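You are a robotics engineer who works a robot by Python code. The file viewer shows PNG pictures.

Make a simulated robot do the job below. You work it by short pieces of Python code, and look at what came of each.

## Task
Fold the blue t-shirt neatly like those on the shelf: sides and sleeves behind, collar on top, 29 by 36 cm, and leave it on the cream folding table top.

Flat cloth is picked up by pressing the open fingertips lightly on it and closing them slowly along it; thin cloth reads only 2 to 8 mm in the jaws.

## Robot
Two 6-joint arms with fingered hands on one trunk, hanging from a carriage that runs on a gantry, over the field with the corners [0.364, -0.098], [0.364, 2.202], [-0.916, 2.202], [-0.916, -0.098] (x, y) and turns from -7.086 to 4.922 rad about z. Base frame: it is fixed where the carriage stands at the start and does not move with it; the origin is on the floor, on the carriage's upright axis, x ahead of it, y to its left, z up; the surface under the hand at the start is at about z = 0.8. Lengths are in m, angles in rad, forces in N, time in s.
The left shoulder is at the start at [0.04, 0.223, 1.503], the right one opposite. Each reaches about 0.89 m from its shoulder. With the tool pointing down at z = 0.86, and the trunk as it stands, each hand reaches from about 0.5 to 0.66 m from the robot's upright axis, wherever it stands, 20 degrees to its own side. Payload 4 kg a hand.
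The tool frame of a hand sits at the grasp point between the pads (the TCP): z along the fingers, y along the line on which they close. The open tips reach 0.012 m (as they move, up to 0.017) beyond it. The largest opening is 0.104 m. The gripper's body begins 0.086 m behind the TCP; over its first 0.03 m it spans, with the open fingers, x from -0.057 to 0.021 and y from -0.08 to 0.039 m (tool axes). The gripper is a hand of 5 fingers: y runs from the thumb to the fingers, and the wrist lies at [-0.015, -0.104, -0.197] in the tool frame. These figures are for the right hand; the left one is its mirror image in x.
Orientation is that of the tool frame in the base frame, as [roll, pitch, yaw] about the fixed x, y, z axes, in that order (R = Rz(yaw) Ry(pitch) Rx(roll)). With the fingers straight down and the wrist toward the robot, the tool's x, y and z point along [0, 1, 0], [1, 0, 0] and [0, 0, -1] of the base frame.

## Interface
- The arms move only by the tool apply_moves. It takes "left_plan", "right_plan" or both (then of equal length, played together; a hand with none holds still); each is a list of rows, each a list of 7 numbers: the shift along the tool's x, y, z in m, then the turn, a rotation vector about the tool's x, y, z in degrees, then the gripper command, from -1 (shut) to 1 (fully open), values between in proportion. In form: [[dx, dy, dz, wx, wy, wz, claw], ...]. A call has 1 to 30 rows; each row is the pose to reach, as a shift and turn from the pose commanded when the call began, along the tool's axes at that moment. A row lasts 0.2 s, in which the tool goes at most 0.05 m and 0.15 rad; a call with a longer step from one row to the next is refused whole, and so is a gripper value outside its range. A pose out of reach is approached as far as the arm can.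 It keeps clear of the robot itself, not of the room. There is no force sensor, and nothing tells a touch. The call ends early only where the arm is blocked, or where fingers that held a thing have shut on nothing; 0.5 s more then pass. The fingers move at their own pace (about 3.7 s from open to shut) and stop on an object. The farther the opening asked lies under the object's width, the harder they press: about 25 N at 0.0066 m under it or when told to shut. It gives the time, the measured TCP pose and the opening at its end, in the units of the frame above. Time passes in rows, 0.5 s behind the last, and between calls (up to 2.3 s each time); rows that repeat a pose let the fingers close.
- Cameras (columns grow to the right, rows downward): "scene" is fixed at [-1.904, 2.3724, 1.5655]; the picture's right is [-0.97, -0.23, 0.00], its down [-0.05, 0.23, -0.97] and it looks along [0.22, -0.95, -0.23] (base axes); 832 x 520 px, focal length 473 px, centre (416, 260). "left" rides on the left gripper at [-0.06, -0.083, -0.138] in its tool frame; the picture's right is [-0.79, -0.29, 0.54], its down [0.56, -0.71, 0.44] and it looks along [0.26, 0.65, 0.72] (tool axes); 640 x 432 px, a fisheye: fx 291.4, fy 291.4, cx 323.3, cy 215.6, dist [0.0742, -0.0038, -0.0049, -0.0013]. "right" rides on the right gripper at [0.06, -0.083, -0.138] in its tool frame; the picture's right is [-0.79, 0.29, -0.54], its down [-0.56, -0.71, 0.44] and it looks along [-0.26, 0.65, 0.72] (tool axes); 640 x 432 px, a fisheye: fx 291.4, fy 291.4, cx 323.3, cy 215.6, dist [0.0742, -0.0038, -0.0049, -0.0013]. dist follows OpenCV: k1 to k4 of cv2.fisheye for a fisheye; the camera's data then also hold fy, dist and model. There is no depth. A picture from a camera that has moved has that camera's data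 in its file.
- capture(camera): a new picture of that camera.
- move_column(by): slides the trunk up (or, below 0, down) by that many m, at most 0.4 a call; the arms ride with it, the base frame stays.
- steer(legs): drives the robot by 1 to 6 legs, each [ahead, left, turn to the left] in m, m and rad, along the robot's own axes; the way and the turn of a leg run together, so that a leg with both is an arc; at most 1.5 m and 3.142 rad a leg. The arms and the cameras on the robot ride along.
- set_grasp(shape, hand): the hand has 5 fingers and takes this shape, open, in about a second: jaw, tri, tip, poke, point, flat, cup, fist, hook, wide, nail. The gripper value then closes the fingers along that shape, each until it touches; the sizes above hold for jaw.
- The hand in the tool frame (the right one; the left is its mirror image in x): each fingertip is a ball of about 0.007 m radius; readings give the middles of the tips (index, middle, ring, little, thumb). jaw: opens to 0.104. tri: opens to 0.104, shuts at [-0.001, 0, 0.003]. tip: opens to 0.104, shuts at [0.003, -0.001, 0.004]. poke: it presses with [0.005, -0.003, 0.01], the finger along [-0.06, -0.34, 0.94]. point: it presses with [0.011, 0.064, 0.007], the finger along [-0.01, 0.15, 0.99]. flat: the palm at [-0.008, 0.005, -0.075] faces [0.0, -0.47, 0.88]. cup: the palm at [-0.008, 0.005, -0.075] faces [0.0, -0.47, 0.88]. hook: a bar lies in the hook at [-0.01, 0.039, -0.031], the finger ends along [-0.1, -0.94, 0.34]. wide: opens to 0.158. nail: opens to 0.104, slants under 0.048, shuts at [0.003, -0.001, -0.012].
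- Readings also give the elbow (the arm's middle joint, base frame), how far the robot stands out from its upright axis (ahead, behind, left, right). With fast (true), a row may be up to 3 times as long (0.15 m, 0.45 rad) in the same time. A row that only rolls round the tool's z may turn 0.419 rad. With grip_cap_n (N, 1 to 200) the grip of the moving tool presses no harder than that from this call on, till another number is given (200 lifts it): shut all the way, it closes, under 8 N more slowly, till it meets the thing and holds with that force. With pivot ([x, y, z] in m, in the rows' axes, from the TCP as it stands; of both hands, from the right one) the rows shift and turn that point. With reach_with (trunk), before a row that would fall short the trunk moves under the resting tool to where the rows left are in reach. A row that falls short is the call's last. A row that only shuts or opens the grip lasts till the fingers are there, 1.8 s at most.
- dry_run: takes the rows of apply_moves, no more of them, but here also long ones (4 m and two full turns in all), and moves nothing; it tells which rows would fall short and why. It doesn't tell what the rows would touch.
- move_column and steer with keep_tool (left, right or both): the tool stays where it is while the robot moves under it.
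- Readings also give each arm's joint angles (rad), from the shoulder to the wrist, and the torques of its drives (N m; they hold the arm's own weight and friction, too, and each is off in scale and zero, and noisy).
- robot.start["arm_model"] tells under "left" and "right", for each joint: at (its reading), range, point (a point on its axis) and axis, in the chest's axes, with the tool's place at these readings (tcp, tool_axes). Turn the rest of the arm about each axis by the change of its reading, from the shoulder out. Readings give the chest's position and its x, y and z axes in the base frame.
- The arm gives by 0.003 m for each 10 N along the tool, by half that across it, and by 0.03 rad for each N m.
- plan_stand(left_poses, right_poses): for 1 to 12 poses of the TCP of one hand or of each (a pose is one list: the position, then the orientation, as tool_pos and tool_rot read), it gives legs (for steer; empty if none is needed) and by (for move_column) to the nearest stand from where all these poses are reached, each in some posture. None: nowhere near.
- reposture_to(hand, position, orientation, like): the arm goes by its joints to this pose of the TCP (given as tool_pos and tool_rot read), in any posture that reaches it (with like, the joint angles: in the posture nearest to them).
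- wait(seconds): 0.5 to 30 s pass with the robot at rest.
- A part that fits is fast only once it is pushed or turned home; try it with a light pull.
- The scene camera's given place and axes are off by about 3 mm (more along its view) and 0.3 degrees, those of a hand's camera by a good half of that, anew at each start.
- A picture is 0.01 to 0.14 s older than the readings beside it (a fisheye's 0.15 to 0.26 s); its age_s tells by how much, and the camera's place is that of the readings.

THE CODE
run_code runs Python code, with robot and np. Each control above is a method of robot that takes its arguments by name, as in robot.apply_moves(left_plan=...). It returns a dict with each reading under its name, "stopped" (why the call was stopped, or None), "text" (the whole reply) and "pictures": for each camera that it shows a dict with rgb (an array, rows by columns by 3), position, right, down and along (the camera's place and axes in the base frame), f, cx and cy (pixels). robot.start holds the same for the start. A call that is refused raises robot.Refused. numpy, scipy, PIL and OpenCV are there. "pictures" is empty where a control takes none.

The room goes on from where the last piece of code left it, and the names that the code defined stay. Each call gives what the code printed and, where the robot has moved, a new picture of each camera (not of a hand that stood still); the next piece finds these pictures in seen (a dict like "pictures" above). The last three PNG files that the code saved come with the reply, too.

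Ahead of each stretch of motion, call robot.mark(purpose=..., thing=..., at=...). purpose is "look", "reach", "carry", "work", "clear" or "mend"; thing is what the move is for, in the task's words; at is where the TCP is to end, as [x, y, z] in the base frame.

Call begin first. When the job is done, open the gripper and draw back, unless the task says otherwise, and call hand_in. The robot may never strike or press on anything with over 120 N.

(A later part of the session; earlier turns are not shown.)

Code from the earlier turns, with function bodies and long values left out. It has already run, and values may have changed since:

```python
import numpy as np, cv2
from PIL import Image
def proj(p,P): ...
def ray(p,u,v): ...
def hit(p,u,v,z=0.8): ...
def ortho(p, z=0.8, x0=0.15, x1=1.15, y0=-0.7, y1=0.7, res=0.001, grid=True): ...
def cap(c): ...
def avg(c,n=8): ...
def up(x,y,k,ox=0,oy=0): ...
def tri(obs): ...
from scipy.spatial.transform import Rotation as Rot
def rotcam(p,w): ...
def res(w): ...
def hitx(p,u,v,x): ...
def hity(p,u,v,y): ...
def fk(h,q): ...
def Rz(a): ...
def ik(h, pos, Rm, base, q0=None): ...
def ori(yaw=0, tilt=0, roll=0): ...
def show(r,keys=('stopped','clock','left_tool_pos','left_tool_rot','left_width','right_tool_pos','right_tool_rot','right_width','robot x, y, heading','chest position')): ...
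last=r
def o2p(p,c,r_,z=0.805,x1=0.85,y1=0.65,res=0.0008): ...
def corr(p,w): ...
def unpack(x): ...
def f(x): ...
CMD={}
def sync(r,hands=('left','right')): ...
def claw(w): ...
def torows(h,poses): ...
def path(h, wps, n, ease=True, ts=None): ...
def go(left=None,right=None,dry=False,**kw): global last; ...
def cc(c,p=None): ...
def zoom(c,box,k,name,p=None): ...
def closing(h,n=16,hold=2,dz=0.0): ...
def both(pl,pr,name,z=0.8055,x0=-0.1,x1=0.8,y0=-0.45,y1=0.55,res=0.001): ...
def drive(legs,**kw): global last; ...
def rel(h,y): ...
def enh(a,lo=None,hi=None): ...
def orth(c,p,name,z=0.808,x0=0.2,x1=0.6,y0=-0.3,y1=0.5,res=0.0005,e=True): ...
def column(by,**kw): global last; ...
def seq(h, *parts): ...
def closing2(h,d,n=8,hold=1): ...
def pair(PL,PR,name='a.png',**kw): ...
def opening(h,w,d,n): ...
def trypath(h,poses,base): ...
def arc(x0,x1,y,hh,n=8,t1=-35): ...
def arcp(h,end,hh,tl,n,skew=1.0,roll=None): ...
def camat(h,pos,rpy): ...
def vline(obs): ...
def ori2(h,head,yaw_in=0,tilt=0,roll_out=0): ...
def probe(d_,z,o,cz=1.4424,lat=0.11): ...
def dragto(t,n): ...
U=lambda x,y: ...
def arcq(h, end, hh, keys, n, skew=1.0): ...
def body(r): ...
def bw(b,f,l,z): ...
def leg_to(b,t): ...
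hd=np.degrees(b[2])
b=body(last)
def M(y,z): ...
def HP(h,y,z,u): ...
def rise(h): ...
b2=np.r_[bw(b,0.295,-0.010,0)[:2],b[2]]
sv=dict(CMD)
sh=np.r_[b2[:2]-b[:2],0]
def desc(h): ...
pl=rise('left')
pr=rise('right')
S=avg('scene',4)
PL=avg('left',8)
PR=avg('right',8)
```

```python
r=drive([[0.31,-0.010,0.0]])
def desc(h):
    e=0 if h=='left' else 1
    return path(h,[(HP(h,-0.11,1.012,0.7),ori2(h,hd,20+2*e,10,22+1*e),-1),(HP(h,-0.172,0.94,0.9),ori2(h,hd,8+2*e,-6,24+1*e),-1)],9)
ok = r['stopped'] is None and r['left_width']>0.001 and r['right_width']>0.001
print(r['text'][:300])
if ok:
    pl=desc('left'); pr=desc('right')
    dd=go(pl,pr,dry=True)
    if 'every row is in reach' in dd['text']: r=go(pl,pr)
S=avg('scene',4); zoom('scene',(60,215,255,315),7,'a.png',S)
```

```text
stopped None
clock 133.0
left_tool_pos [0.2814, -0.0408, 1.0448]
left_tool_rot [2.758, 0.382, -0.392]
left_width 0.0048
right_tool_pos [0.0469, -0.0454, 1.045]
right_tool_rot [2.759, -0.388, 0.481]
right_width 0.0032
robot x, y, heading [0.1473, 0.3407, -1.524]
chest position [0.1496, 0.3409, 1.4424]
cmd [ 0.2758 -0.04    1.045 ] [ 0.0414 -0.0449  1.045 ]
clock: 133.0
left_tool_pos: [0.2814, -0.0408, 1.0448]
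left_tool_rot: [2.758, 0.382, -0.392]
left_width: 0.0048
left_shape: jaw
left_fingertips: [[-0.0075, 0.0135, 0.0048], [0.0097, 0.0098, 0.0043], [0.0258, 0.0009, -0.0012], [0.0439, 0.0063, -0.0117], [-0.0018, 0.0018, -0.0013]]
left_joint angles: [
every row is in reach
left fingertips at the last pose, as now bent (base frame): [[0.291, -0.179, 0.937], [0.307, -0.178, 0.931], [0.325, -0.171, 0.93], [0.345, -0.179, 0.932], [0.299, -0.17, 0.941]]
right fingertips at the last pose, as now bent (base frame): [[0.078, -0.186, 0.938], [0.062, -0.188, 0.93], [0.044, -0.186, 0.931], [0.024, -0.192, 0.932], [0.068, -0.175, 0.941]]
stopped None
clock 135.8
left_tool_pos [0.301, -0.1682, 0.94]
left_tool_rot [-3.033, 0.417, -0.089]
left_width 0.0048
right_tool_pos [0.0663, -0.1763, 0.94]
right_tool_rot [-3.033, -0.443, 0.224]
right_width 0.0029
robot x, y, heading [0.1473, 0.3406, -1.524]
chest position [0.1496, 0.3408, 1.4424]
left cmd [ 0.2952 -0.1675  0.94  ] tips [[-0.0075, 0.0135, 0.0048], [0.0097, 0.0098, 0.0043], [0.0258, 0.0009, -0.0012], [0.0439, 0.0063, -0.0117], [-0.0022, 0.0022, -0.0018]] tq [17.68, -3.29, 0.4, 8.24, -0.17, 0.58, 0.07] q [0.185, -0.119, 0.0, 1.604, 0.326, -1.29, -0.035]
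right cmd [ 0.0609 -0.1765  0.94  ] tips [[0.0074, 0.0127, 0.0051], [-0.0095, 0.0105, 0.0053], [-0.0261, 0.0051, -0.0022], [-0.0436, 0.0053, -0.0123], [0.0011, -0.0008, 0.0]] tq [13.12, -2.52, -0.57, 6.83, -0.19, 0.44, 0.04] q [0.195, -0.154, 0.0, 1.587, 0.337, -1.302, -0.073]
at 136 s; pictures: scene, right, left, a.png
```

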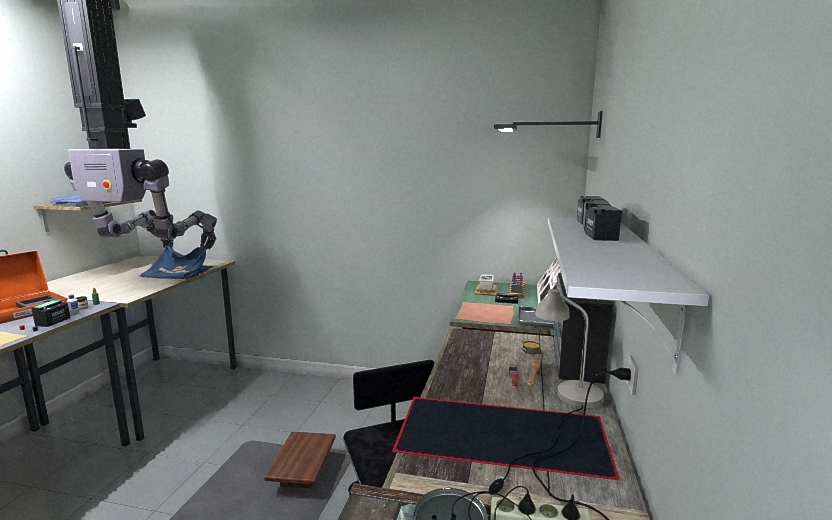

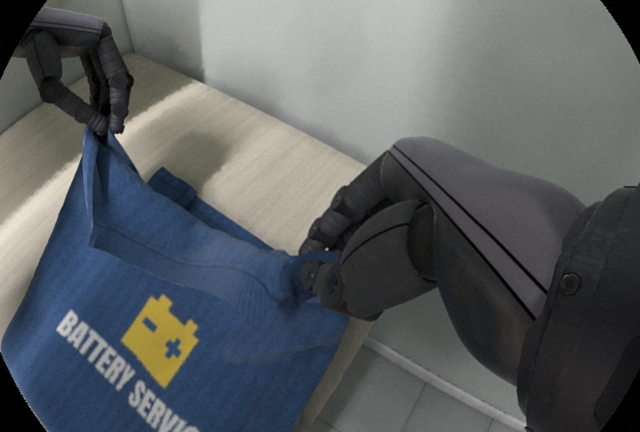

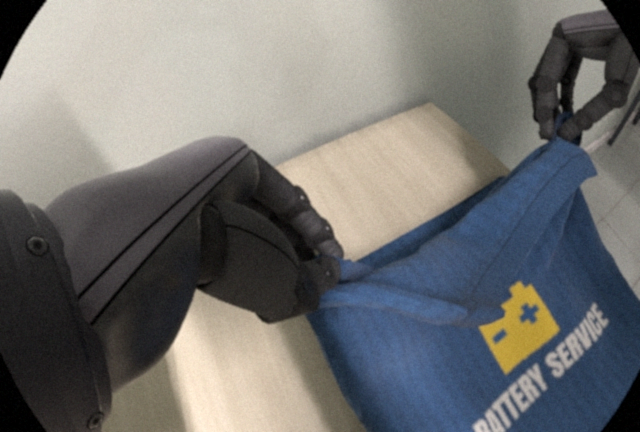

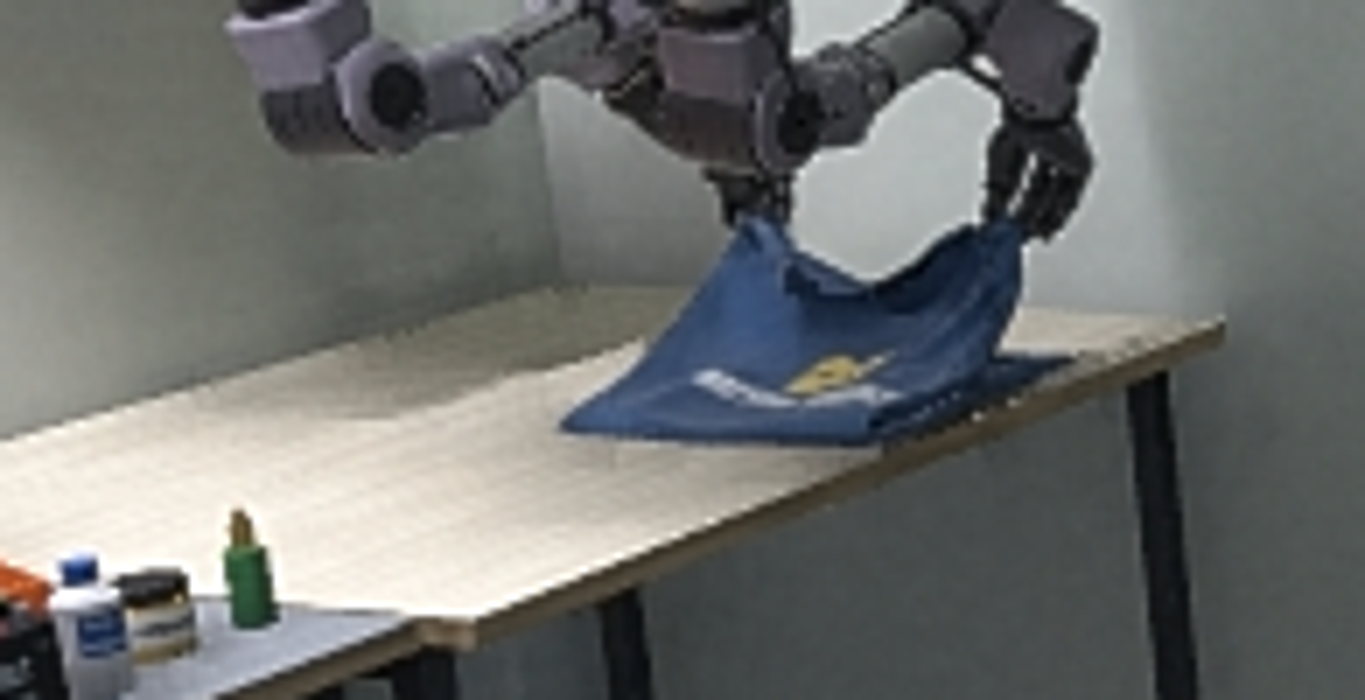

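```python
PL=avg('left',8); PR=avg('right',8)
Image.fromarray(enh(np.array(Image.fromarray(PR['rgb']).crop((0,100,400,432)).resize((1200,996),Image.BICUBIC)))).save('a.png')
Image.fromarray(enh(np.array(Image.fromarray(PL['rgb']).crop((270,100,640,432)).resize((1110,996),Image.BICUBIC)))).save('b.png')
```

```text
at 136 s; pictures: a.png, b.png
```

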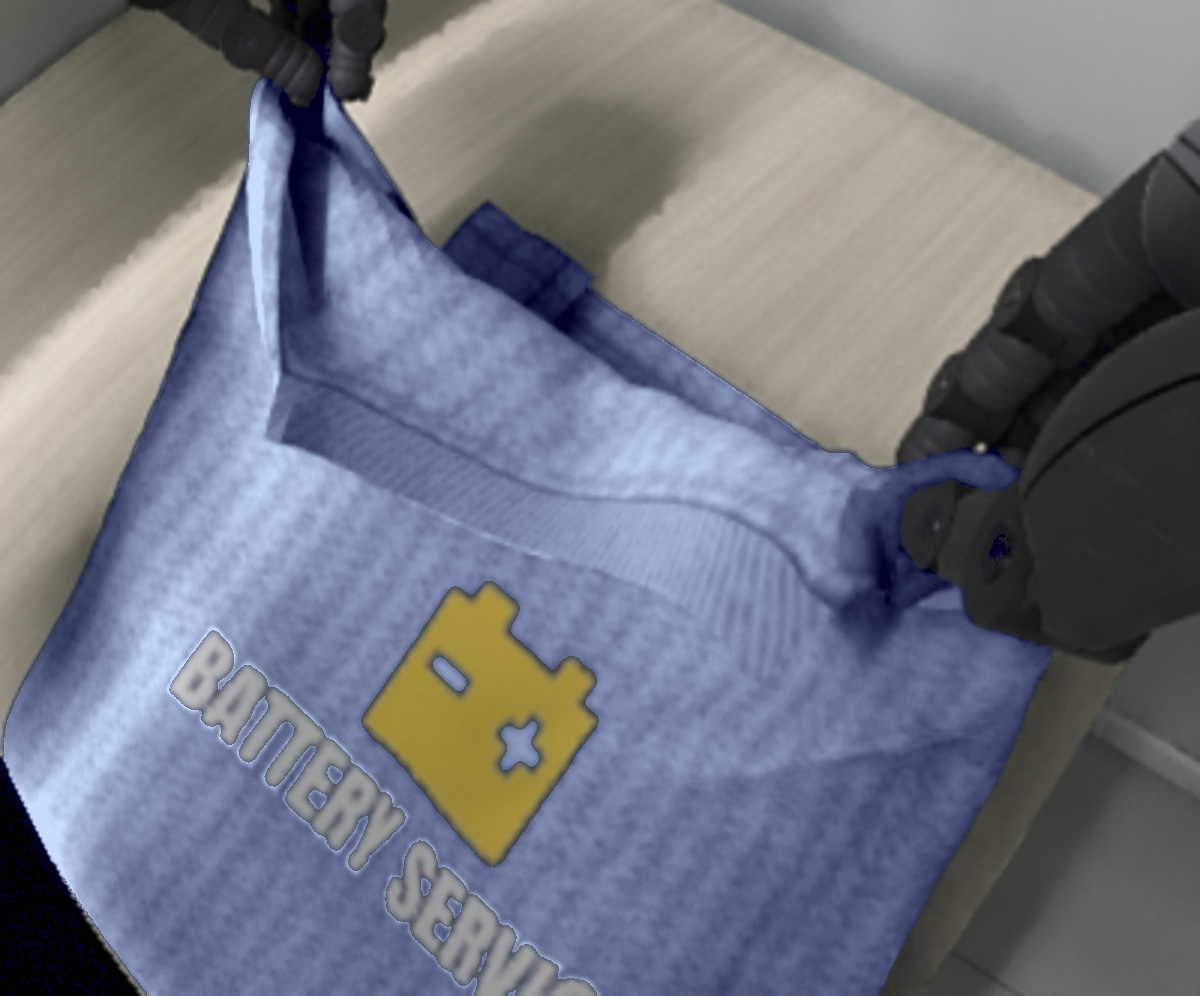

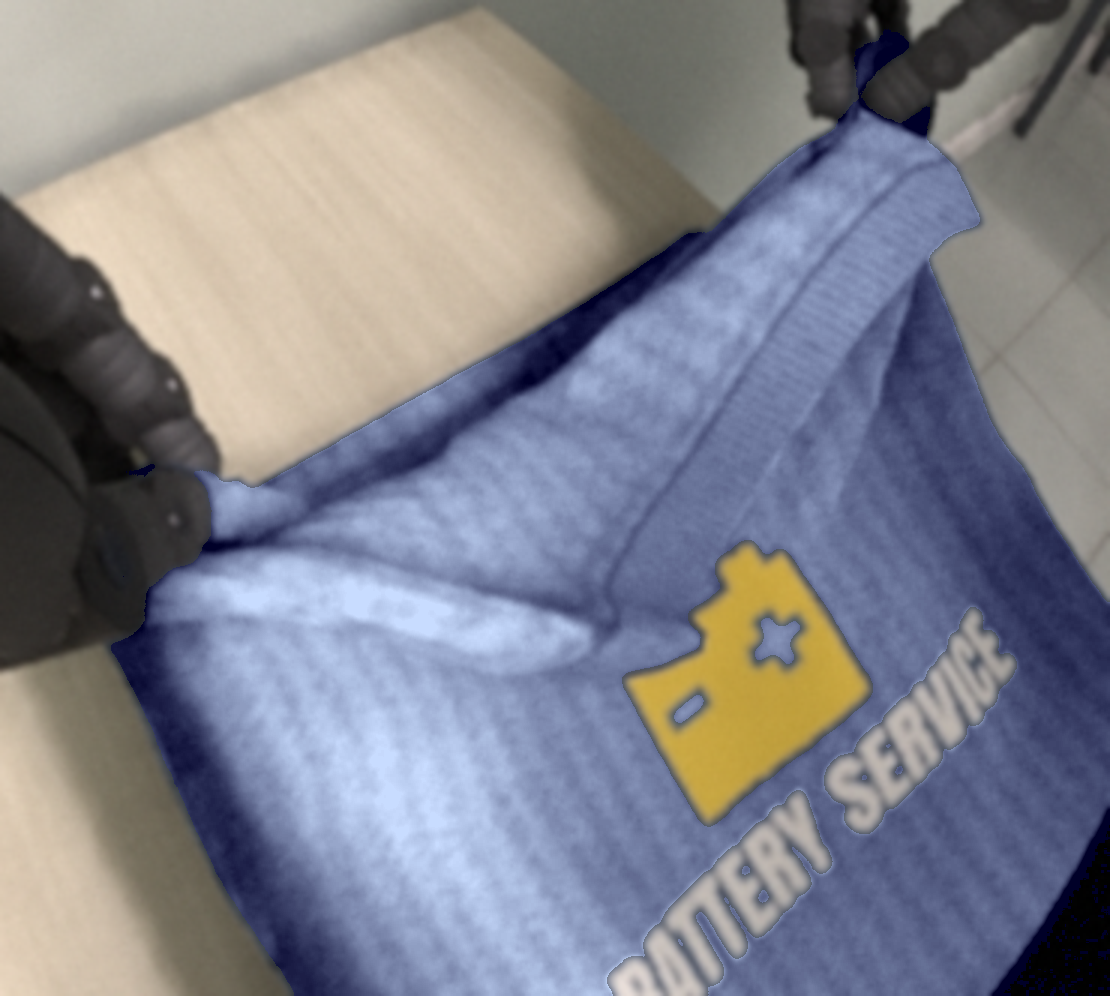

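```python
cL=cc('left',PL); cR=cc('right',PR); cS=cc('scene',S)
uR=lambda x,y: up(x,y,3,0,100); uL=lambda x,y: up(x,y,3,270,100); uS=lambda x,y: up(x,y,7,60,215)
pts={'far neck tip':((270,438),(700,640)),'far neck seam':((285,372),(605,610)),'near neck tip':((770,680),(980,220)),
'batt BL':((363,720),(708,824)),'batt BR':((494,865),(872,690)),'batt TR':((597,720),(800,570)),'plus':((520,745),(777,641)),'minus':((449,672),(688,709))}
for k,(a,b_) in pts.items():
    X,e=tri([(cR,uR(*a)),(cL,uL(*b_))]); print(k,X.round(3),e)
print('fold far',hit(cS,*uS(562,430),z=0.806).round(3),'fold near',hit(cS,*uS(878,442),z=0.803).round(3))
print('fold far R',hit(cR,*uR(4,750),z=0.81).round(3),hit(cR,*uR(150,995),z=0.806).round(3))
print('fold L',hit(cL,*uL(1108,810),z=0.806).round(3),hit(cL,*uL(995,995),z=0.806).round(3))
print('hem far',hit(cR,*uR(488,203),z=0.82).round(3),'hem',hit(cR,*uR(800,435),z=0.805).round(3),'hem near',hit(cL,*uL(700,233),z=0.808).round(3),hit(cL,*uL(300,460),z=0.805).round(3))
print('near edge',hit(cR,*uR(885,995),z=0.81).round(3),hit(cL,*uL(1108,600),z=0.812).round(3))
print('far edge',hit(cL,*uL(290,995),z=0.815).round(3))
```

```text
far neck tip [ 0.216 -0.098  0.917] [np.float64(0.0008), np.float64(0.0008)]
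far neck seam [ 0.23  -0.114  0.918] [np.float64(0.0021), np.float64(0.0021)]
near neck tip [ 0.074 -0.132  0.936] [np.float64(0.0001), np.float64(0.0001)]
batt BL [ 0.197 -0.049  0.815] [np.float64(0.0001), np.float64(0.0001)]
batt BR [ 0.127 -0.049  0.825] [np.float64(0.0001), np.float64(0.0001)]
batt TR [ 0.129 -0.099  0.835] [np.float64(0.0041), np.float64(0.0041)]
plus [ 0.145 -0.082  0.825] [np.float64(0.0002), np.float64(0.0002)]
minus [ 0.183 -0.082  0.82 ] [np.float64(0.0001), np.float64(0.0001)]
fold far [0.322 0.073 0.806] fold near [0.042 0.035 0.803]
fold far R [0.312 0.084 0.81 ] [0.197 0.086 0.806]
fold L [0.055 0.059 0.806] [0.138 0.071 0.806]
hem far [ 0.331 -0.225  0.82 ] hem [ 0.151 -0.229  0.805] hem near [ 0.034 -0.229  0.808] [ 0.242 -0.228  0.805]
near edge [ 0.014 -0.089  0.81 ] [-0.001  0.001  0.812]
far edge [ 0.33  -0.072  0.815]
at 136 s; pictures: none, as the robot has not moved
```

```python
pair(PL,PR,'a.png',x0=-0.03,x1=0.37,y0=-0.3,y1=0.15,z=0.812,res=0.0007)
S=avg('scene',10); zoom('scene',(130,240,220,290),14,'b.png',S)
im=np.array(Image.open('b.png')); im=np.clip(im.astype(float)*1.5,0,255).astype(np.uint8)
cS=cc('scene',S)
def sp(P):
    u,v=proj(cS,P); return (int((u-130+0.5)*14),int((v-240+0.5)*14))
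for y in (0.04,0.06,0.08,0.10):
    for x in (0.02,0.315):
        cv2.drawMarker(im,sp([x,y,0.8]),(255,0,0),0,9,1)
Image.fromarray(im).save('b.png')
print(cL['position'],cR['position'])
```

```text
[ 0.31064215 -0.10178911  1.09651373] [ 0.04068195 -0.11125648  1.10035598]
at 136 s; pictures: a.png, b.png
```

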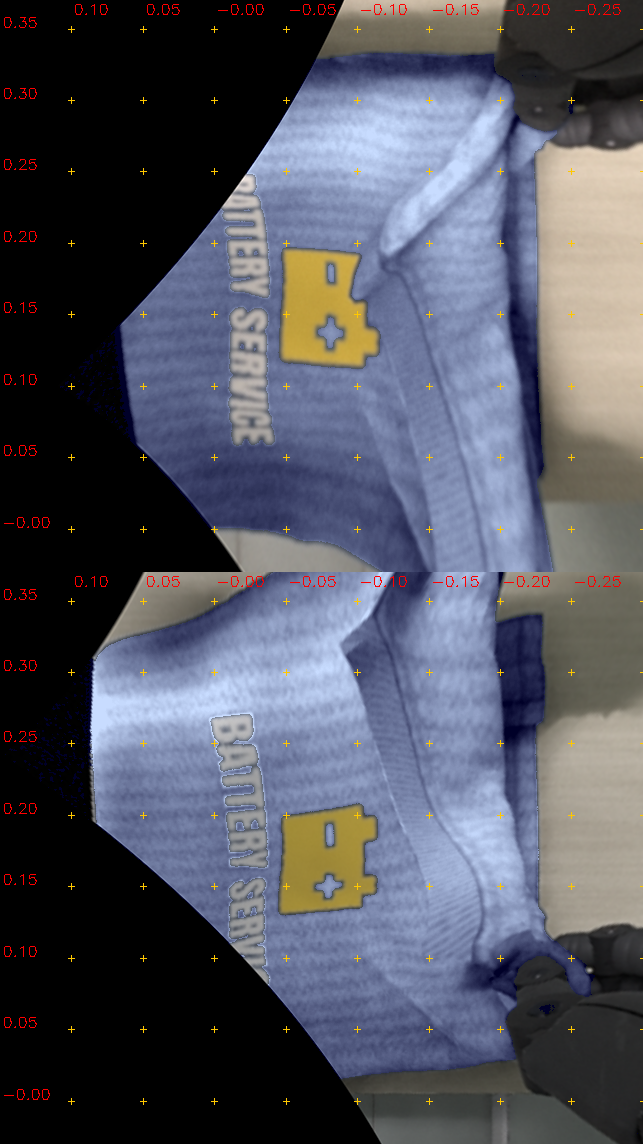

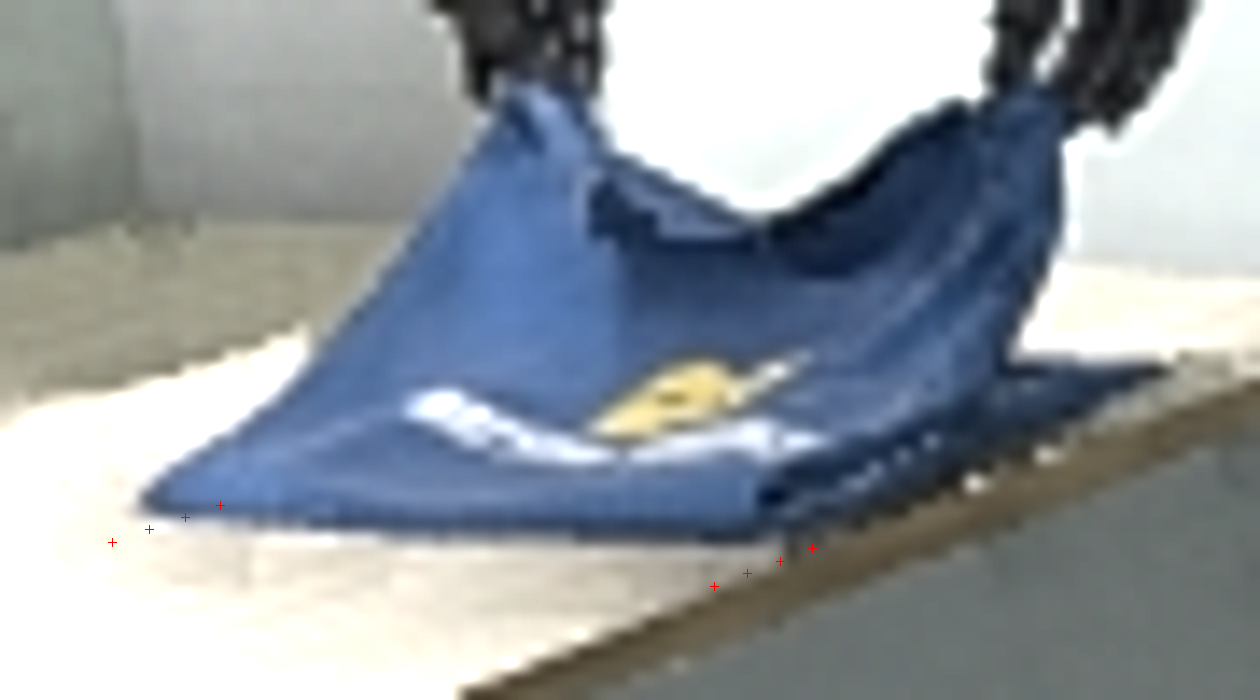

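```python
off=np.mean([np.array(last[h+'_tool_pos'])-CMD[h][0] for h in('left','right')],axis=0); print(off)
for h in('left','right'): CMD[h]=(CMD[h][0]+off,CMD[h][1])
def desc2(h):
    e=0 if h=='left' else 1
    x=0.301 if h=='left' else 0.064
    y=-0.207 if h=='left' else -0.209
    return path(h,[([x,y+0.012,0.885],ori2(h,hd,-4+3*e,-23,22+2*e),-1),([x,y,0.845],ori2(h,hd,-13+3*e,-33,18+2*e),-1)],9)
pl=desc2('left'); pr=desc2('right')
b=body(last)
for h,ps in(('left',pl),('right',pr)):
    o=trypath(h,[(p,R) for p,R,c in ps],[*b,1.4424]); print([ (round(float(e),4),round(float(q[1]),2),round(float(q[3]),2)) for e,q,P in o]); print(ps[-1][1].round(2))
dd=go(pl,pr,dry=True)
if 'every row is in reach' in dd['text']:
    r=go(pl,pr)
    S=avg('scene',6); zoom('scene',(130,240,220,290),14,'a.png',S)
```

```text
[ 0.00559538 -0.00025     0.        ]
[(0.0, -0.12, 1.56), (0.0, -0.12, 1.49), (0.0, -0.12, 1.4), (0.0, -0.12, 1.29), (0.0, -0.12, 1.16), (0.0, -0.12, 1.03), (0.0, -0.12, 0.89), (0.0, -0.12, 0.76), (0.0, -0.12, 0.65)]
[[ 0.91  0.07 -0.4 ]
 [ 0.26 -0.85  0.45]
 [-0.31 -0.52 -0.8 ]]
[(0.0, -0.15, 1.54), (0.0, -0.15, 1.48), (0.0, -0.15, 1.39), (0.0, -0.14, 1.28), (0.0, -0.14, 1.16), (0.0, -0.14, 1.04), (0.0, -0.13, 0.91), (0.0, -0.13, 0.78), (0.0, -0.13, 0.67)]
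[[ 0.93  0.08  0.35]
 [-0.12 -0.86  0.5 ]
 [ 0.34 -0.51 -0.79]]
every row is in reach
left fingertips at the last pose, as now bent (base frame): [[0.294, -0.218, 0.836], [0.309, -0.211, 0.834], [0.325, -0.202, 0.837], [0.346, -0.206, 0.838], [0.3, -0.21, 0.846]]
right fingertips at the last pose, as now bent (base frame): [[0.074, -0.217, 0.837], [0.058, -0.214, 0.832], [0.04, -0.21, 0.835], [0.019, -0.213, 0.837], [0.065, -0.207, 0.846]]
stopped None
clock 139.2
left_tool_pos [0.3012, -0.2076, 0.8447]
left_tool_rot [-2.566, 0.31, 0.272]
left_width 0.0048
right_tool_pos [0.0638, -0.2083, 0.8454]
right_tool_rot [-2.564, -0.352, -0.123]
right_width 0.0027
robot x, y, heading [0.1473, 0.3405, -1.524]
chest position [0.1496, 0.3408, 1.4424]
left cmd [ 0.301 -0.207  0.845] tips [[-0.0075, 0.0135, 0.0048], [0.0097, 0.0098, 0.0043], [0.0255, 0.002, -0.0014], [0.0439, 0.0063, -0.0117], [-0.0022, 0.0022, -0.0018]] tq [26.11, -2.91, -0.32, 7.14, -0.28, 0.12, 0.08] q [0.644, -0.117, 0.0, 0.63, 0.201, -1.126, 0.229]
right cmd [ 0.064 -0.209  0.845] tips [[0.0067, 0.0116, 0.0046], [-0.0095, 0.0105, 0.0053], [-0.0261, 0.0051, -0.0022], [-0.0436, 0.0053, -0.0123], [0.0007, -0.0015, -0.0004]] tq [18.2, -2.67, -0.49, 5.57, -0.4, 0.17, 0.01] q [0.613, -0.131, 0.0, 0.682, 0.237, -1.157, 0.168]
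at 139 s; pictures: scene, right, left, a.png
```

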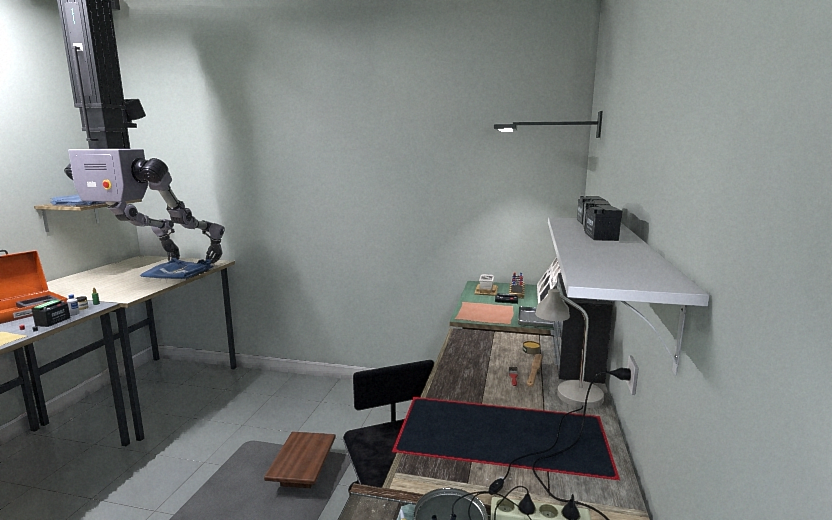

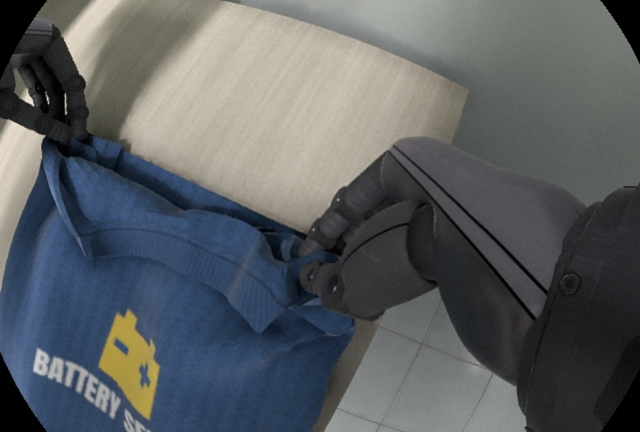

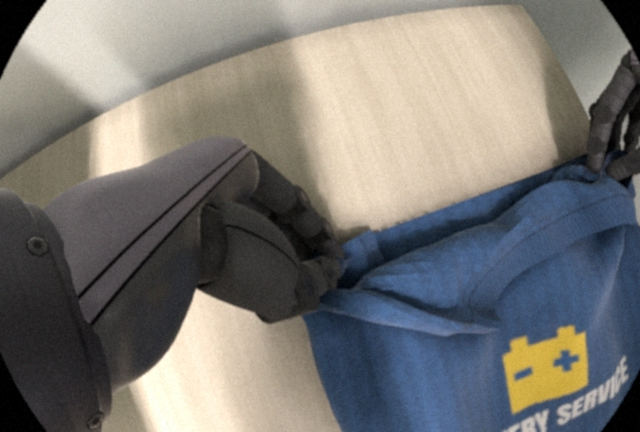

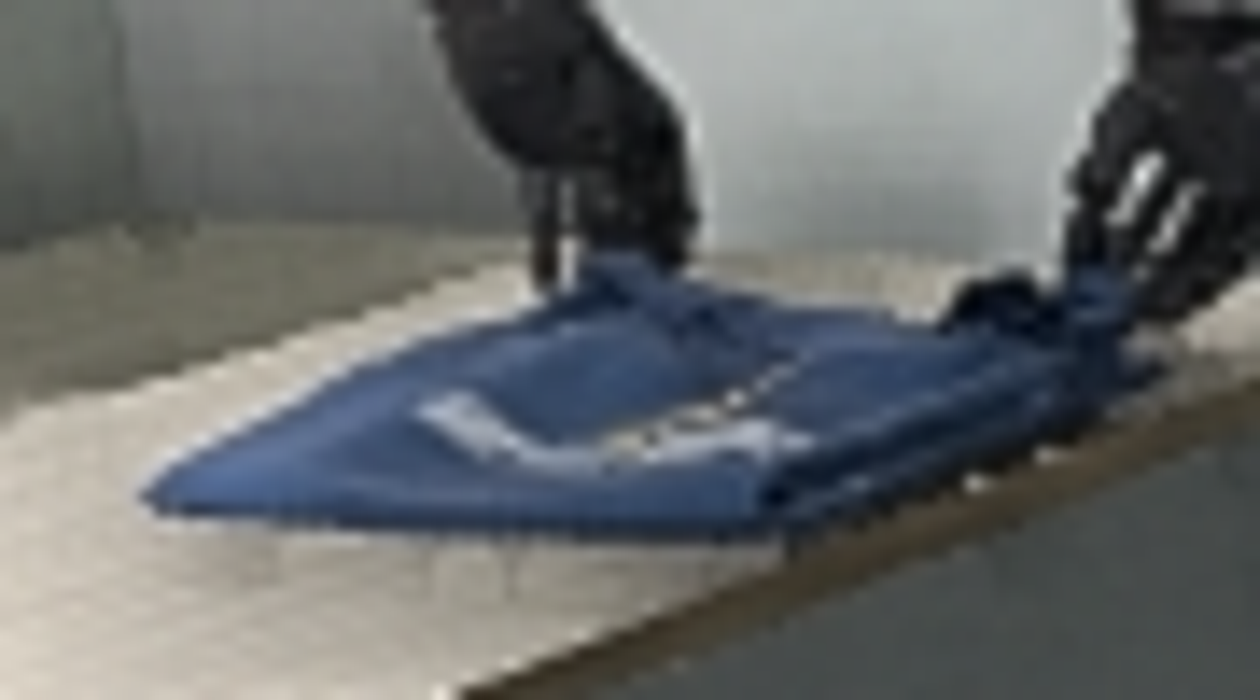

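```python
PL=avg('left',8); PR=avg('right',8)
Image.fromarray(enh(np.array(Image.fromarray(PR['rgb']).crop((0,100,400,432)).resize((1200,996),Image.BICUBIC)))).save('a.png')
Image.fromarray(enh(np.array(Image.fromarray(PL['rgb']).crop((270,100,640,432)).resize((1110,996),Image.BICUBIC)))).save('b.png')
pair(PL,PR,'c.png',x0=-0.01,x1=0.36,y0=-0.3,y1=0.0,z=0.835,res=0.0006)
```

```text
at 139 s; pictures: a.png, b.png, c.png
```

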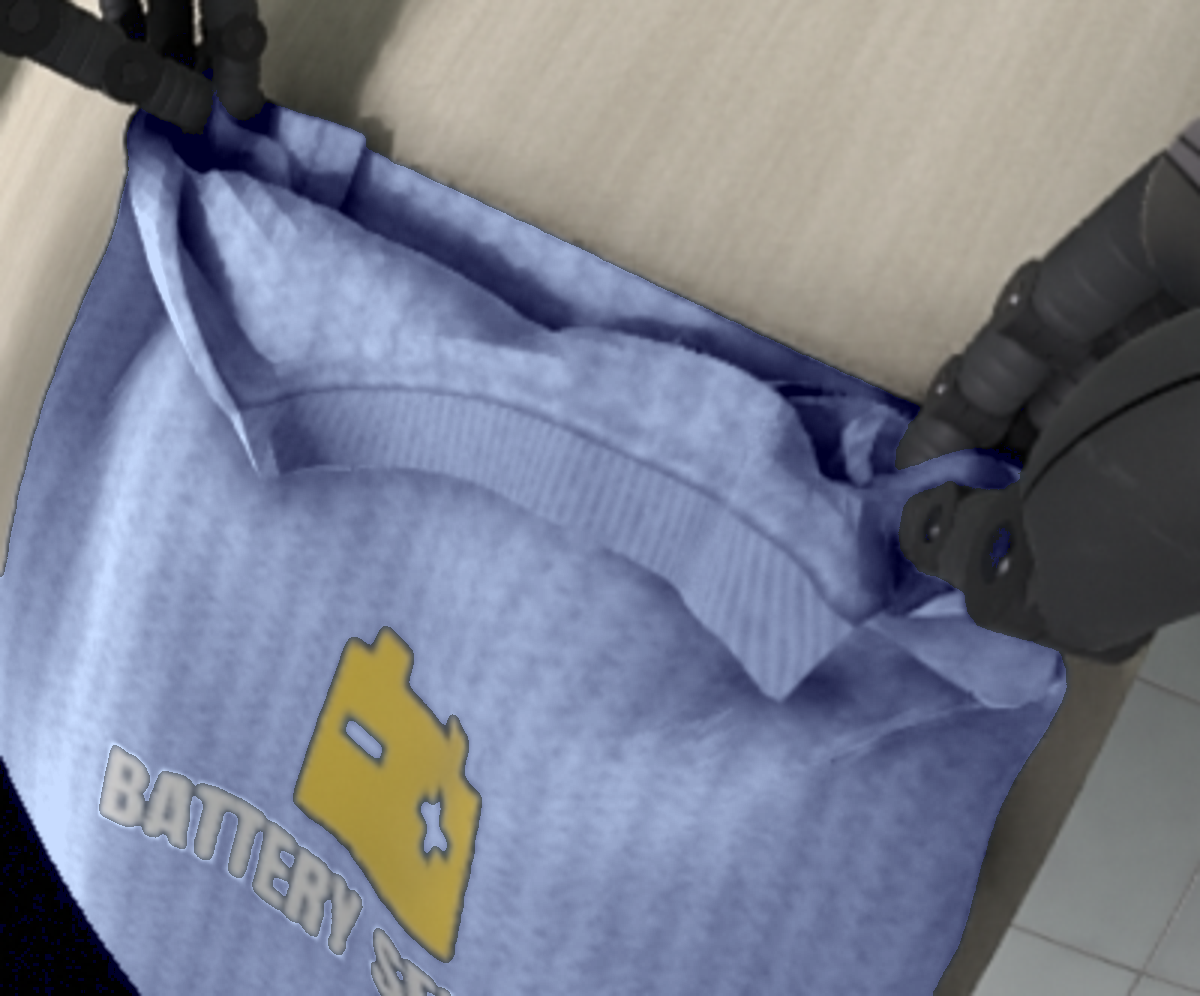

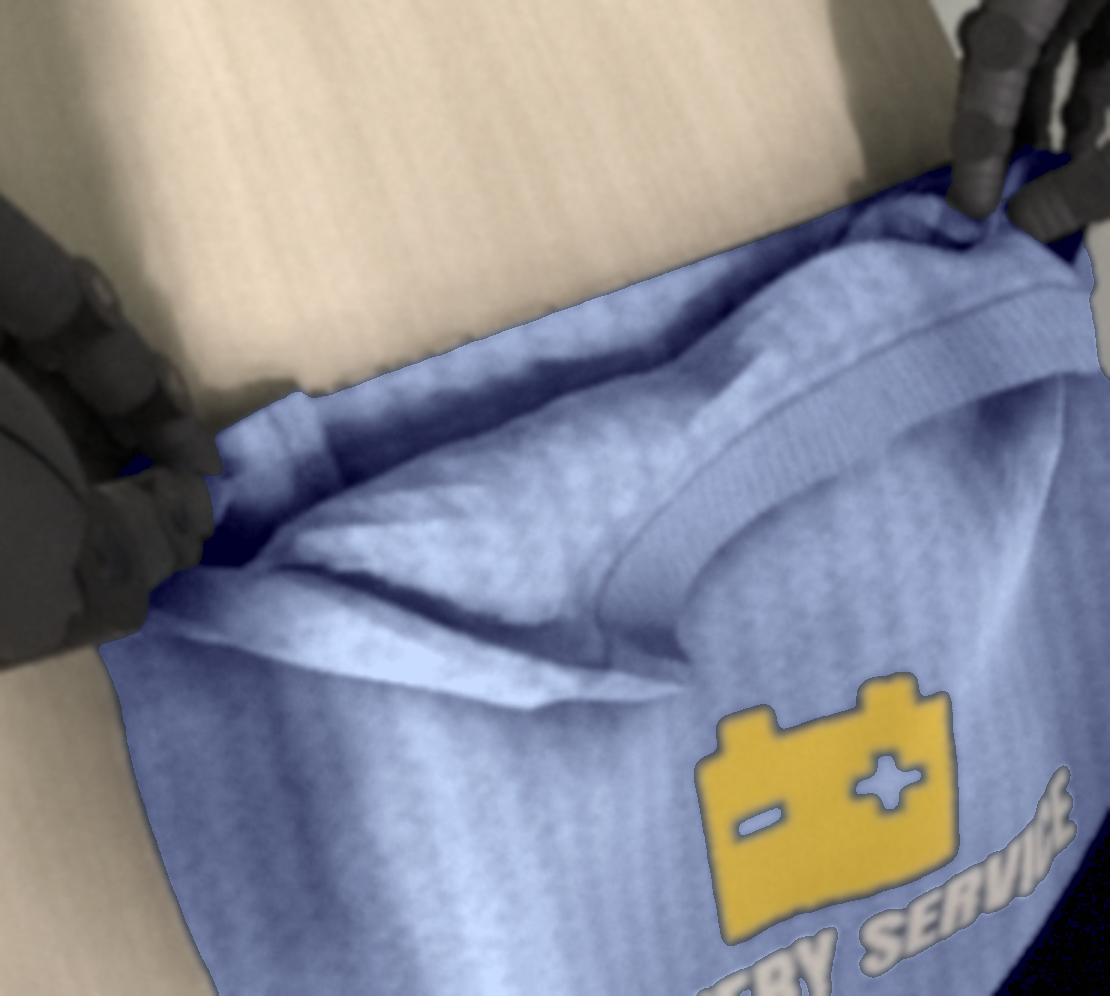

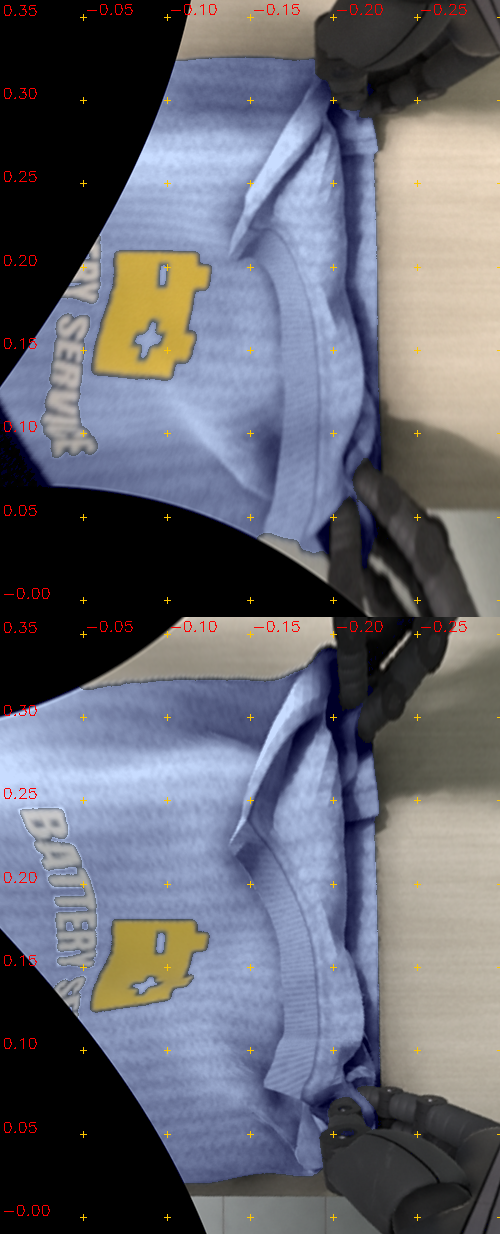

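```python
cL=cc('left',PL); cR=cc('right',PR)
pts={'far neck tip':((262,476),(690,690)),'far neck seam':((250,412),(605,665)),'near neck tip':((778,700),(1104,372)),
'batt BL':((295,800),(727,944)),'batt BR':((450,962),(958,852)),'batt TR':((481,800),(947,693)),'plus':((433,826),(889,781)),'minus':((363,738),(762,821)),'termL':((386,628),(770,706)),'hinge notch':((555,329),(672,358))}
for k,(a,b_) in pts.items():
    X,e=tri([(cR,uR(*a)),(cL,uL(*b_))]); print(k,X.round(3),np.round(e,4))
from scipy.ndimage import gaussian_filter
def sweep(PL,PR,x0,x1,y0,y1,zs,res=0.001,sg=9,hp=4):
    cL=cc('left',PL); cR=cc('right',PR); C=[]
    for z in zs:
        a=ortho(cL,z,x0,x1,y0,y1,res,grid=False).astype(float).sum(2); b=ortho(cR,z,x0,x1,y0,y1,res,grid=False).astype(float).sum(2)
        a=np.log(a+10); b=np.log(b+10)
        a=gaussian_filter(a,0.8)-gaussian_filter(a,hp); b=gaussian_filter(b,0.8)-gaussian_filter(b,hp)
        a=np.tanh(a/0.03); b=np.tanh(b/0.03)
        C.append(gaussian_filter(a*b,sg)/np.sqrt(gaussian_filter(a*a,sg)*gaussian_filter(b*b,sg)+1e-9))
    C=np.array(C); return np.array(zs)[C.argmax(0)],C.max(0)
zs=np.arange(0.80,0.865,0.001)
Z,Q=sweep(PL,PR,0.02,0.34,-0.26,-0.02,zs)
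np.set_printoptions(linewidth=200)
ys=np.arange(-0.06,-0.231,-0.015); print('     ',' '.join('%7.3f'%y for y in ys))
for x in np.arange(0.30,0.04,-0.015):
    print('%.3f'%x,' '.join('%4d/%2d'%((Z[int((0.34-x)/0.001),int((-0.02-y)/0.001)]-0.8)*1000+0.5,Q[int((0.34-x)/0.001),int((-0.02-y)/0.001)]*100) for y in ys))
```

```text
far neck tip [ 0.212 -0.142  0.847] [0.0004 0.0004]
far neck seam [ 0.227 -0.152  0.843] [0.0003 0.0003]
near neck tip [ 0.076 -0.166  0.861] [0.0004 0.0004]
batt BL [ 0.195 -0.046  0.806] [0.0003 0.0003]
batt BR [ 0.127 -0.047  0.825] [0.0001 0.0001]
batt TR [ 0.131 -0.101  0.833] [0.0005 0.0005]
plus [ 0.145 -0.078  0.821] [0.0005 0.0005]
minus [ 0.18  -0.08   0.808] [0.0002 0.0002]
termL [ 0.178 -0.117  0.821] [0.0005 0.0005]
hinge notch [ 0.174 -0.207  0.813] [0.0001 0.0001]
       -0.060  -0.075  -0.090  -0.105  -0.120  -0.135  -0.150  -0.165  -0.180  -0.195  -0.210  -0.225
0.300   30/ 3   30/17    4/21    4/29   32/40   32/49   53/34   12/48   13/49   55/31   54/39   47/35
0.285    0/ 9    0/15   14/28   35/23   34/32   38/30   38/23   10/68   54/71   50/38   24/43   19/43
0.270    2/ 8   50/10   36/29   37/49   37/56   38/54   27/27   54/61   54/62   49/36   24/44    0/36
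0.255    5/10   64/10    9/29   37/45   37/48   46/46   46/39   54/47   44/49   43/60    9/58    0/49
0.240    0/13    1/11    7/24    6/28   34/27   45/45   47/55   50/46   42/72   42/73   22/72    5/78
0.225   53/18   45/15   45/29   56/43   57/37   46/31   46/42   39/37   42/42   39/69   25/83   15/85
0.210    7/50    8/53    7/53    9/47   57/27   30/21   40/29   30/37   30/35   35/78   25/83   15/86
0.195    7/88    7/91    7/89    8/76    8/42   32/31   24/41   25/54   30/41   35/71    5/74    5/85
0.180    7/85    8/82    8/80   11/65   11/55   22/43   23/69   23/75   30/61   34/63   14/66   14/80
0.165   15/77   14/48   11/63   14/58   16/41   22/32   22/57   25/74   30/67   32/54   15/55   12/78
0.150   19/67   19/47   20/40   22/41    8/33    6/37   33/54   32/66   32/70   30/61   18/58   12/68
0.135   27/70   29/57   30/43   32/56   35/41   35/53   34/63   32/71   30/66   28/77   27/74   16/77
0.120   27/44   29/64   30/45   54/44   26/46   36/52   23/47   31/66   30/68   28/74   27/83   17/89
0.105   32/32   27/36   54/39   54/47   14/42   35/36   32/20   39/39   45/47   29/47   29/56   16/61
0.090   31/41   63/29   28/35   37/47   25/42   56/35   56/31   57/48   57/53   56/54   35/38   10/44
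0.075   64/26   54/32   17/35   28/51   27/34   51/37   51/39   55/21   64/29   56/35   10/27   36/45
0.060   53/19   45/33   29/23   18/39   19/19   51/31   51/40   51/25   21/12   53/18   13/27   14/27
0.045   43/16   36/33   26/24   19/24   18/ 7   17/13   39/15   51/15   29/15   33/21   14/27   14/29
at 139 s; pictures: none, as the robot has not moved
```

```python
b=body(last); print(b)
XL,XR=0.232,0.092
def rel(h):
    x0=CMD[h][0][0]; x1=XL if h=='left' else XR
    yi,ro=(36,20) if h=='left' else (28,17)
    return seq(h,lambda h: opening(h,0.03,[0,-0.008,0.006],5),
        lambda h: path(h,[([x0,-0.222,0.885],ori2(h,hd,-6,-24,21),claw(0.03)),([0.6*x0+0.4*x1,-0.18,0.925],ori2(h,hd,12,-2,24),claw(0.024)),([x1,-0.095,0.89],ori2(h,hd,yi,25,ro),claw(0.013))],15))
pl=rel('left'); pr=rel('right')
for h,ps in(('left',pl),('right',pr)):
    o=trypath(h,[(p,R) for p,R,c in ps],[*b,1.4424]); print([ (round(float(e),4),round(float(q[1]),2),round(float(q[3]),2)) for e,q,P in o]); print(np.array([P[5] for e,q,P in o]).round(3)[[4,8,12,16,19]])
    rows=np.array(torows(h,ps)); 
    print('max rot',max(Rot.from_matrix(a[1].T@c[1]).magnitude() for a,c in zip(ps[:-1],ps[1:])))
    x1=XL if h=='left' else XR; yi,ro=(36,20) if h=='left' else (28,17); sg=1 if h=='left' else -1
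    wp=[([x1,-0.11,0.836],ori2(h,hd,yi,25,ro)),([x1,-0.2,0.836],ori2(h,hd,yi-3,25,ro)),([x1+sg*0.005,-0.25,0.832],ori2(h,hd,yi-6,18,ro)),([x1+sg*0.01,-0.30,0.828],ori2(h,hd,yi-8,8,ro)),([x1+sg*0.01,-0.31,0.84],ori2(h,hd,yi-8,5,ro))]
    o=trypath(h,wp,[*b,1.4424]); print('wipe',[ (round(float(e),4),round(float(q[1]),2),round(float(q[3]),2)) for e,q,P in o])
dd=go(pl,pr,dry=True)
```

```text
[ 0.1496      0.3408     -1.52618131]
[(0.0, -0.12, 0.64), (0.0, -0.12, 0.63), (0.0, -0.12, 0.62), (0.0, -0.12, 0.61), (0.0, -0.12, 0.6), (0.0, -0.12, 0.7), (0.0, -0.12, 0.82), (0.0, -0.12, 0.94), (0.0, -0.12, 1.06), (0.0, -0.13, 1.2), (0.0, -0.14, 1.35), (0.0, -0.16, 1.47), (0.0, -0.17, 1.55), (0.0, -0.17, 1.61), (0.0, -0.17, 1.65), (0.0, -0.16, 1.68), (0.0, -0.16, 1.7), (0.0, -0.15, 1.71), (0.0, -0.13, 1.7), (0.0, -0.12, 1.69)]
[[ 0.386 -0.211  1.058]
 [ 0.393 -0.183  1.093]
 [ 0.383 -0.092  1.1  ]
 [ 0.381 -0.015  1.051]
 [ 0.38   0.021  1.011]]
max rot 0.09486517758717815
wipe [(0.0, -0.09, 1.43), (0.0, -0.09, 1.1), (0.0, -0.1, 0.79), (0.0214, -0.12, 0.31), (0.0246, -0.13, 0.3)]
[(0.0, -0.13, 0.67), (0.0, -0.13, 0.66), (0.0, -0.13, 0.65), (0.0, -0.13, 0.64), (0.0, -0.13, 0.64), (0.0, -0.13, 0.75), (0.0, -0.14, 0.87), (0.0, -0.15, 1.0), (0.0, -0.15, 1.11), (0.0, -0.16, 1.25), (0.0, -0.17, 1.38), (0.0, -0.17, 1.49), (0.0, -0.18, 1.57), (0.0, -0.19, 1.64), (0.0, -0.19, 1.69), (0.0, -0.19, 1.73), (0.0, -0.19, 1.75), (0.0, -0.18, 1.76), (0.0, -0.17, 1.76), (0.0, -0.16, 1.76)]
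[[-0.028 -0.226  1.055]
 [-0.032 -0.192  1.093]
 [-0.042 -0.104  1.1  ]
 [-0.044 -0.014  1.054]
 [-0.045  0.03   1.014]]
max rot 0.09242570073788785
wipe [(0.0, -0.11, 1.51), (0.0, -0.1, 1.23), (0.0, -0.11, 0.98), (0.0031, -0.09, 0.3), (0.0064, -0.1, 0.29)]
every row is in reach
left fingertips at the last pose, as now bent (base frame): [[0.219, -0.103, 0.893], [0.234, -0.109, 0.887], [0.252, -0.11, 0.883], [0.27, -0.12, 0.888], [0.231, -0.095, 0.893]]
right fingertips at the last pose, as now bent (base frame): [[0.105, -0.102, 0.893], [0.09, -0.109, 0.888], [0.072, -0.111, 0.887], [0.053, -0.117, 0.89], [0.092, -0.092, 0.89]]
at 139 s; pictures: scene
```

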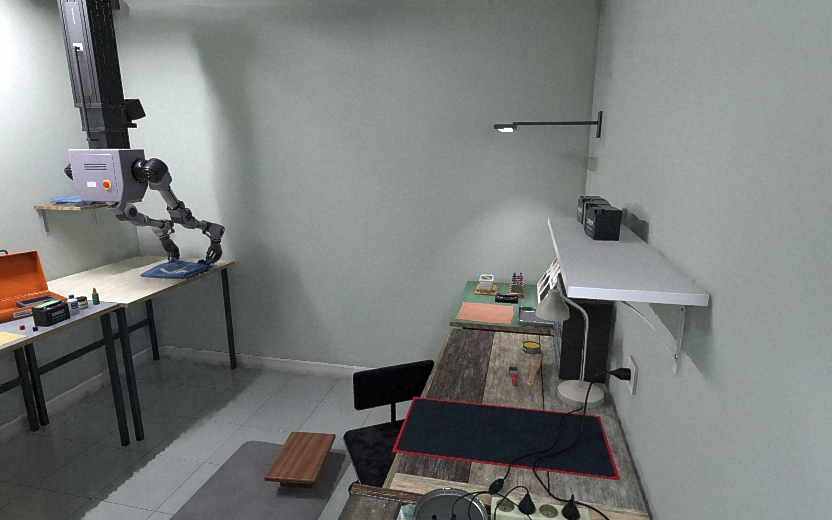

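```python
robot.mark(purpose="clear",thing="shoulders of the blue t-shirt",at=[0.18,-0.20,0.915])
def rel(h):
    x0=CMD[h][0][0]; x1=XL if h=='left' else XR; e=0 if h=='left' else 1
    return seq(h,lambda h: opening(h,0.03,[0,-0.008,0.006],5),
        lambda h: path(h,[([x0,-0.222,0.88],ori2(h,hd,-7+2*e,-26,21+e),claw(0.032)),([0.8*x0+0.2*x1,-0.20,0.92],ori2(h,hd,6+2*e,-10,24+e),claw(0.03))],8))
pl=rel('left'); pr=rel('right')
dd=go(pl,pr,dry=True)
if 'every row is in reach' in dd['text']:
    r=go(pl,pr)
    S=avg('scene',6); zoom('scene',(130,240,220,290),14,'a.png',S)
    PL=avg('left',8); PR=avg('right',8)
    pair(PL,PR,'c.png',x0=-0.01,x1=0.36,y0=-0.32,y1=0.1,z=0.83,res=0.0006)
```

```text
every row is in reach
left fingertips at the last pose, as now bent (base frame): [[0.277, -0.211, 0.916], [0.293, -0.209, 0.911], [0.311, -0.203, 0.91], [0.331, -0.21, 0.912], [0.286, -0.202, 0.922]]
right fingertips at the last pose, as now bent (base frame): [[0.081, -0.208, 0.917], [0.065, -0.21, 0.91], [0.047, -0.209, 0.91], [0.027, -0.214, 0.911], [0.07, -0.197, 0.921]]
stopped None
clock 142.3
left_tool_pos [0.2869, -0.2008, 0.92]
left_tool_rot [-2.966, 0.415, -0.053]
left_width 0.0305
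right_tool_pos [0.0702, -0.1994, 0.9207]
right_tool_rot [-2.97, -0.438, 0.19]
right_width 0.0314
robot x, y, heading [0.1473, 0.3405, -1.524]
chest position [0.1496, 0.3406, 1.4424]
left cmd [ 0.2872 -0.2     0.92  ] tips [[-0.0073, 0.022, 0.0045], [0.0106, 0.0218, 0.0043], [0.0285, 0.022, -0.0003], [0.048, 0.0225, -0.0127], [0.0002, -0.0228, 0.0035]] tq [21.19, -2.97, -0.04, 7.63, -0.05, 0.3, 0.12] q [0.314, -0.141, 0.0, 1.372, 0.291, -1.236, -0.017]
right cmd [ 0.0696 -0.2     0.92  ] tips [[0.0077, 0.0219, 0.0049], [-0.0103, 0.0217, 0.0041], [-0.0285, 0.0221, 0.0001], [-0.0477, 0.0234, -0.0126], [0.0002, -0.0226, 0.0032]] tq [14.38, -2.52, -0.04, 6.84, -0.17, 0.49, 0.04] q [0.293, -0.148, 0.0, 1.401, 0.325, -1.264, -0.058]
at 142 s; pictures: scene, right, left, a.png, c.png
```

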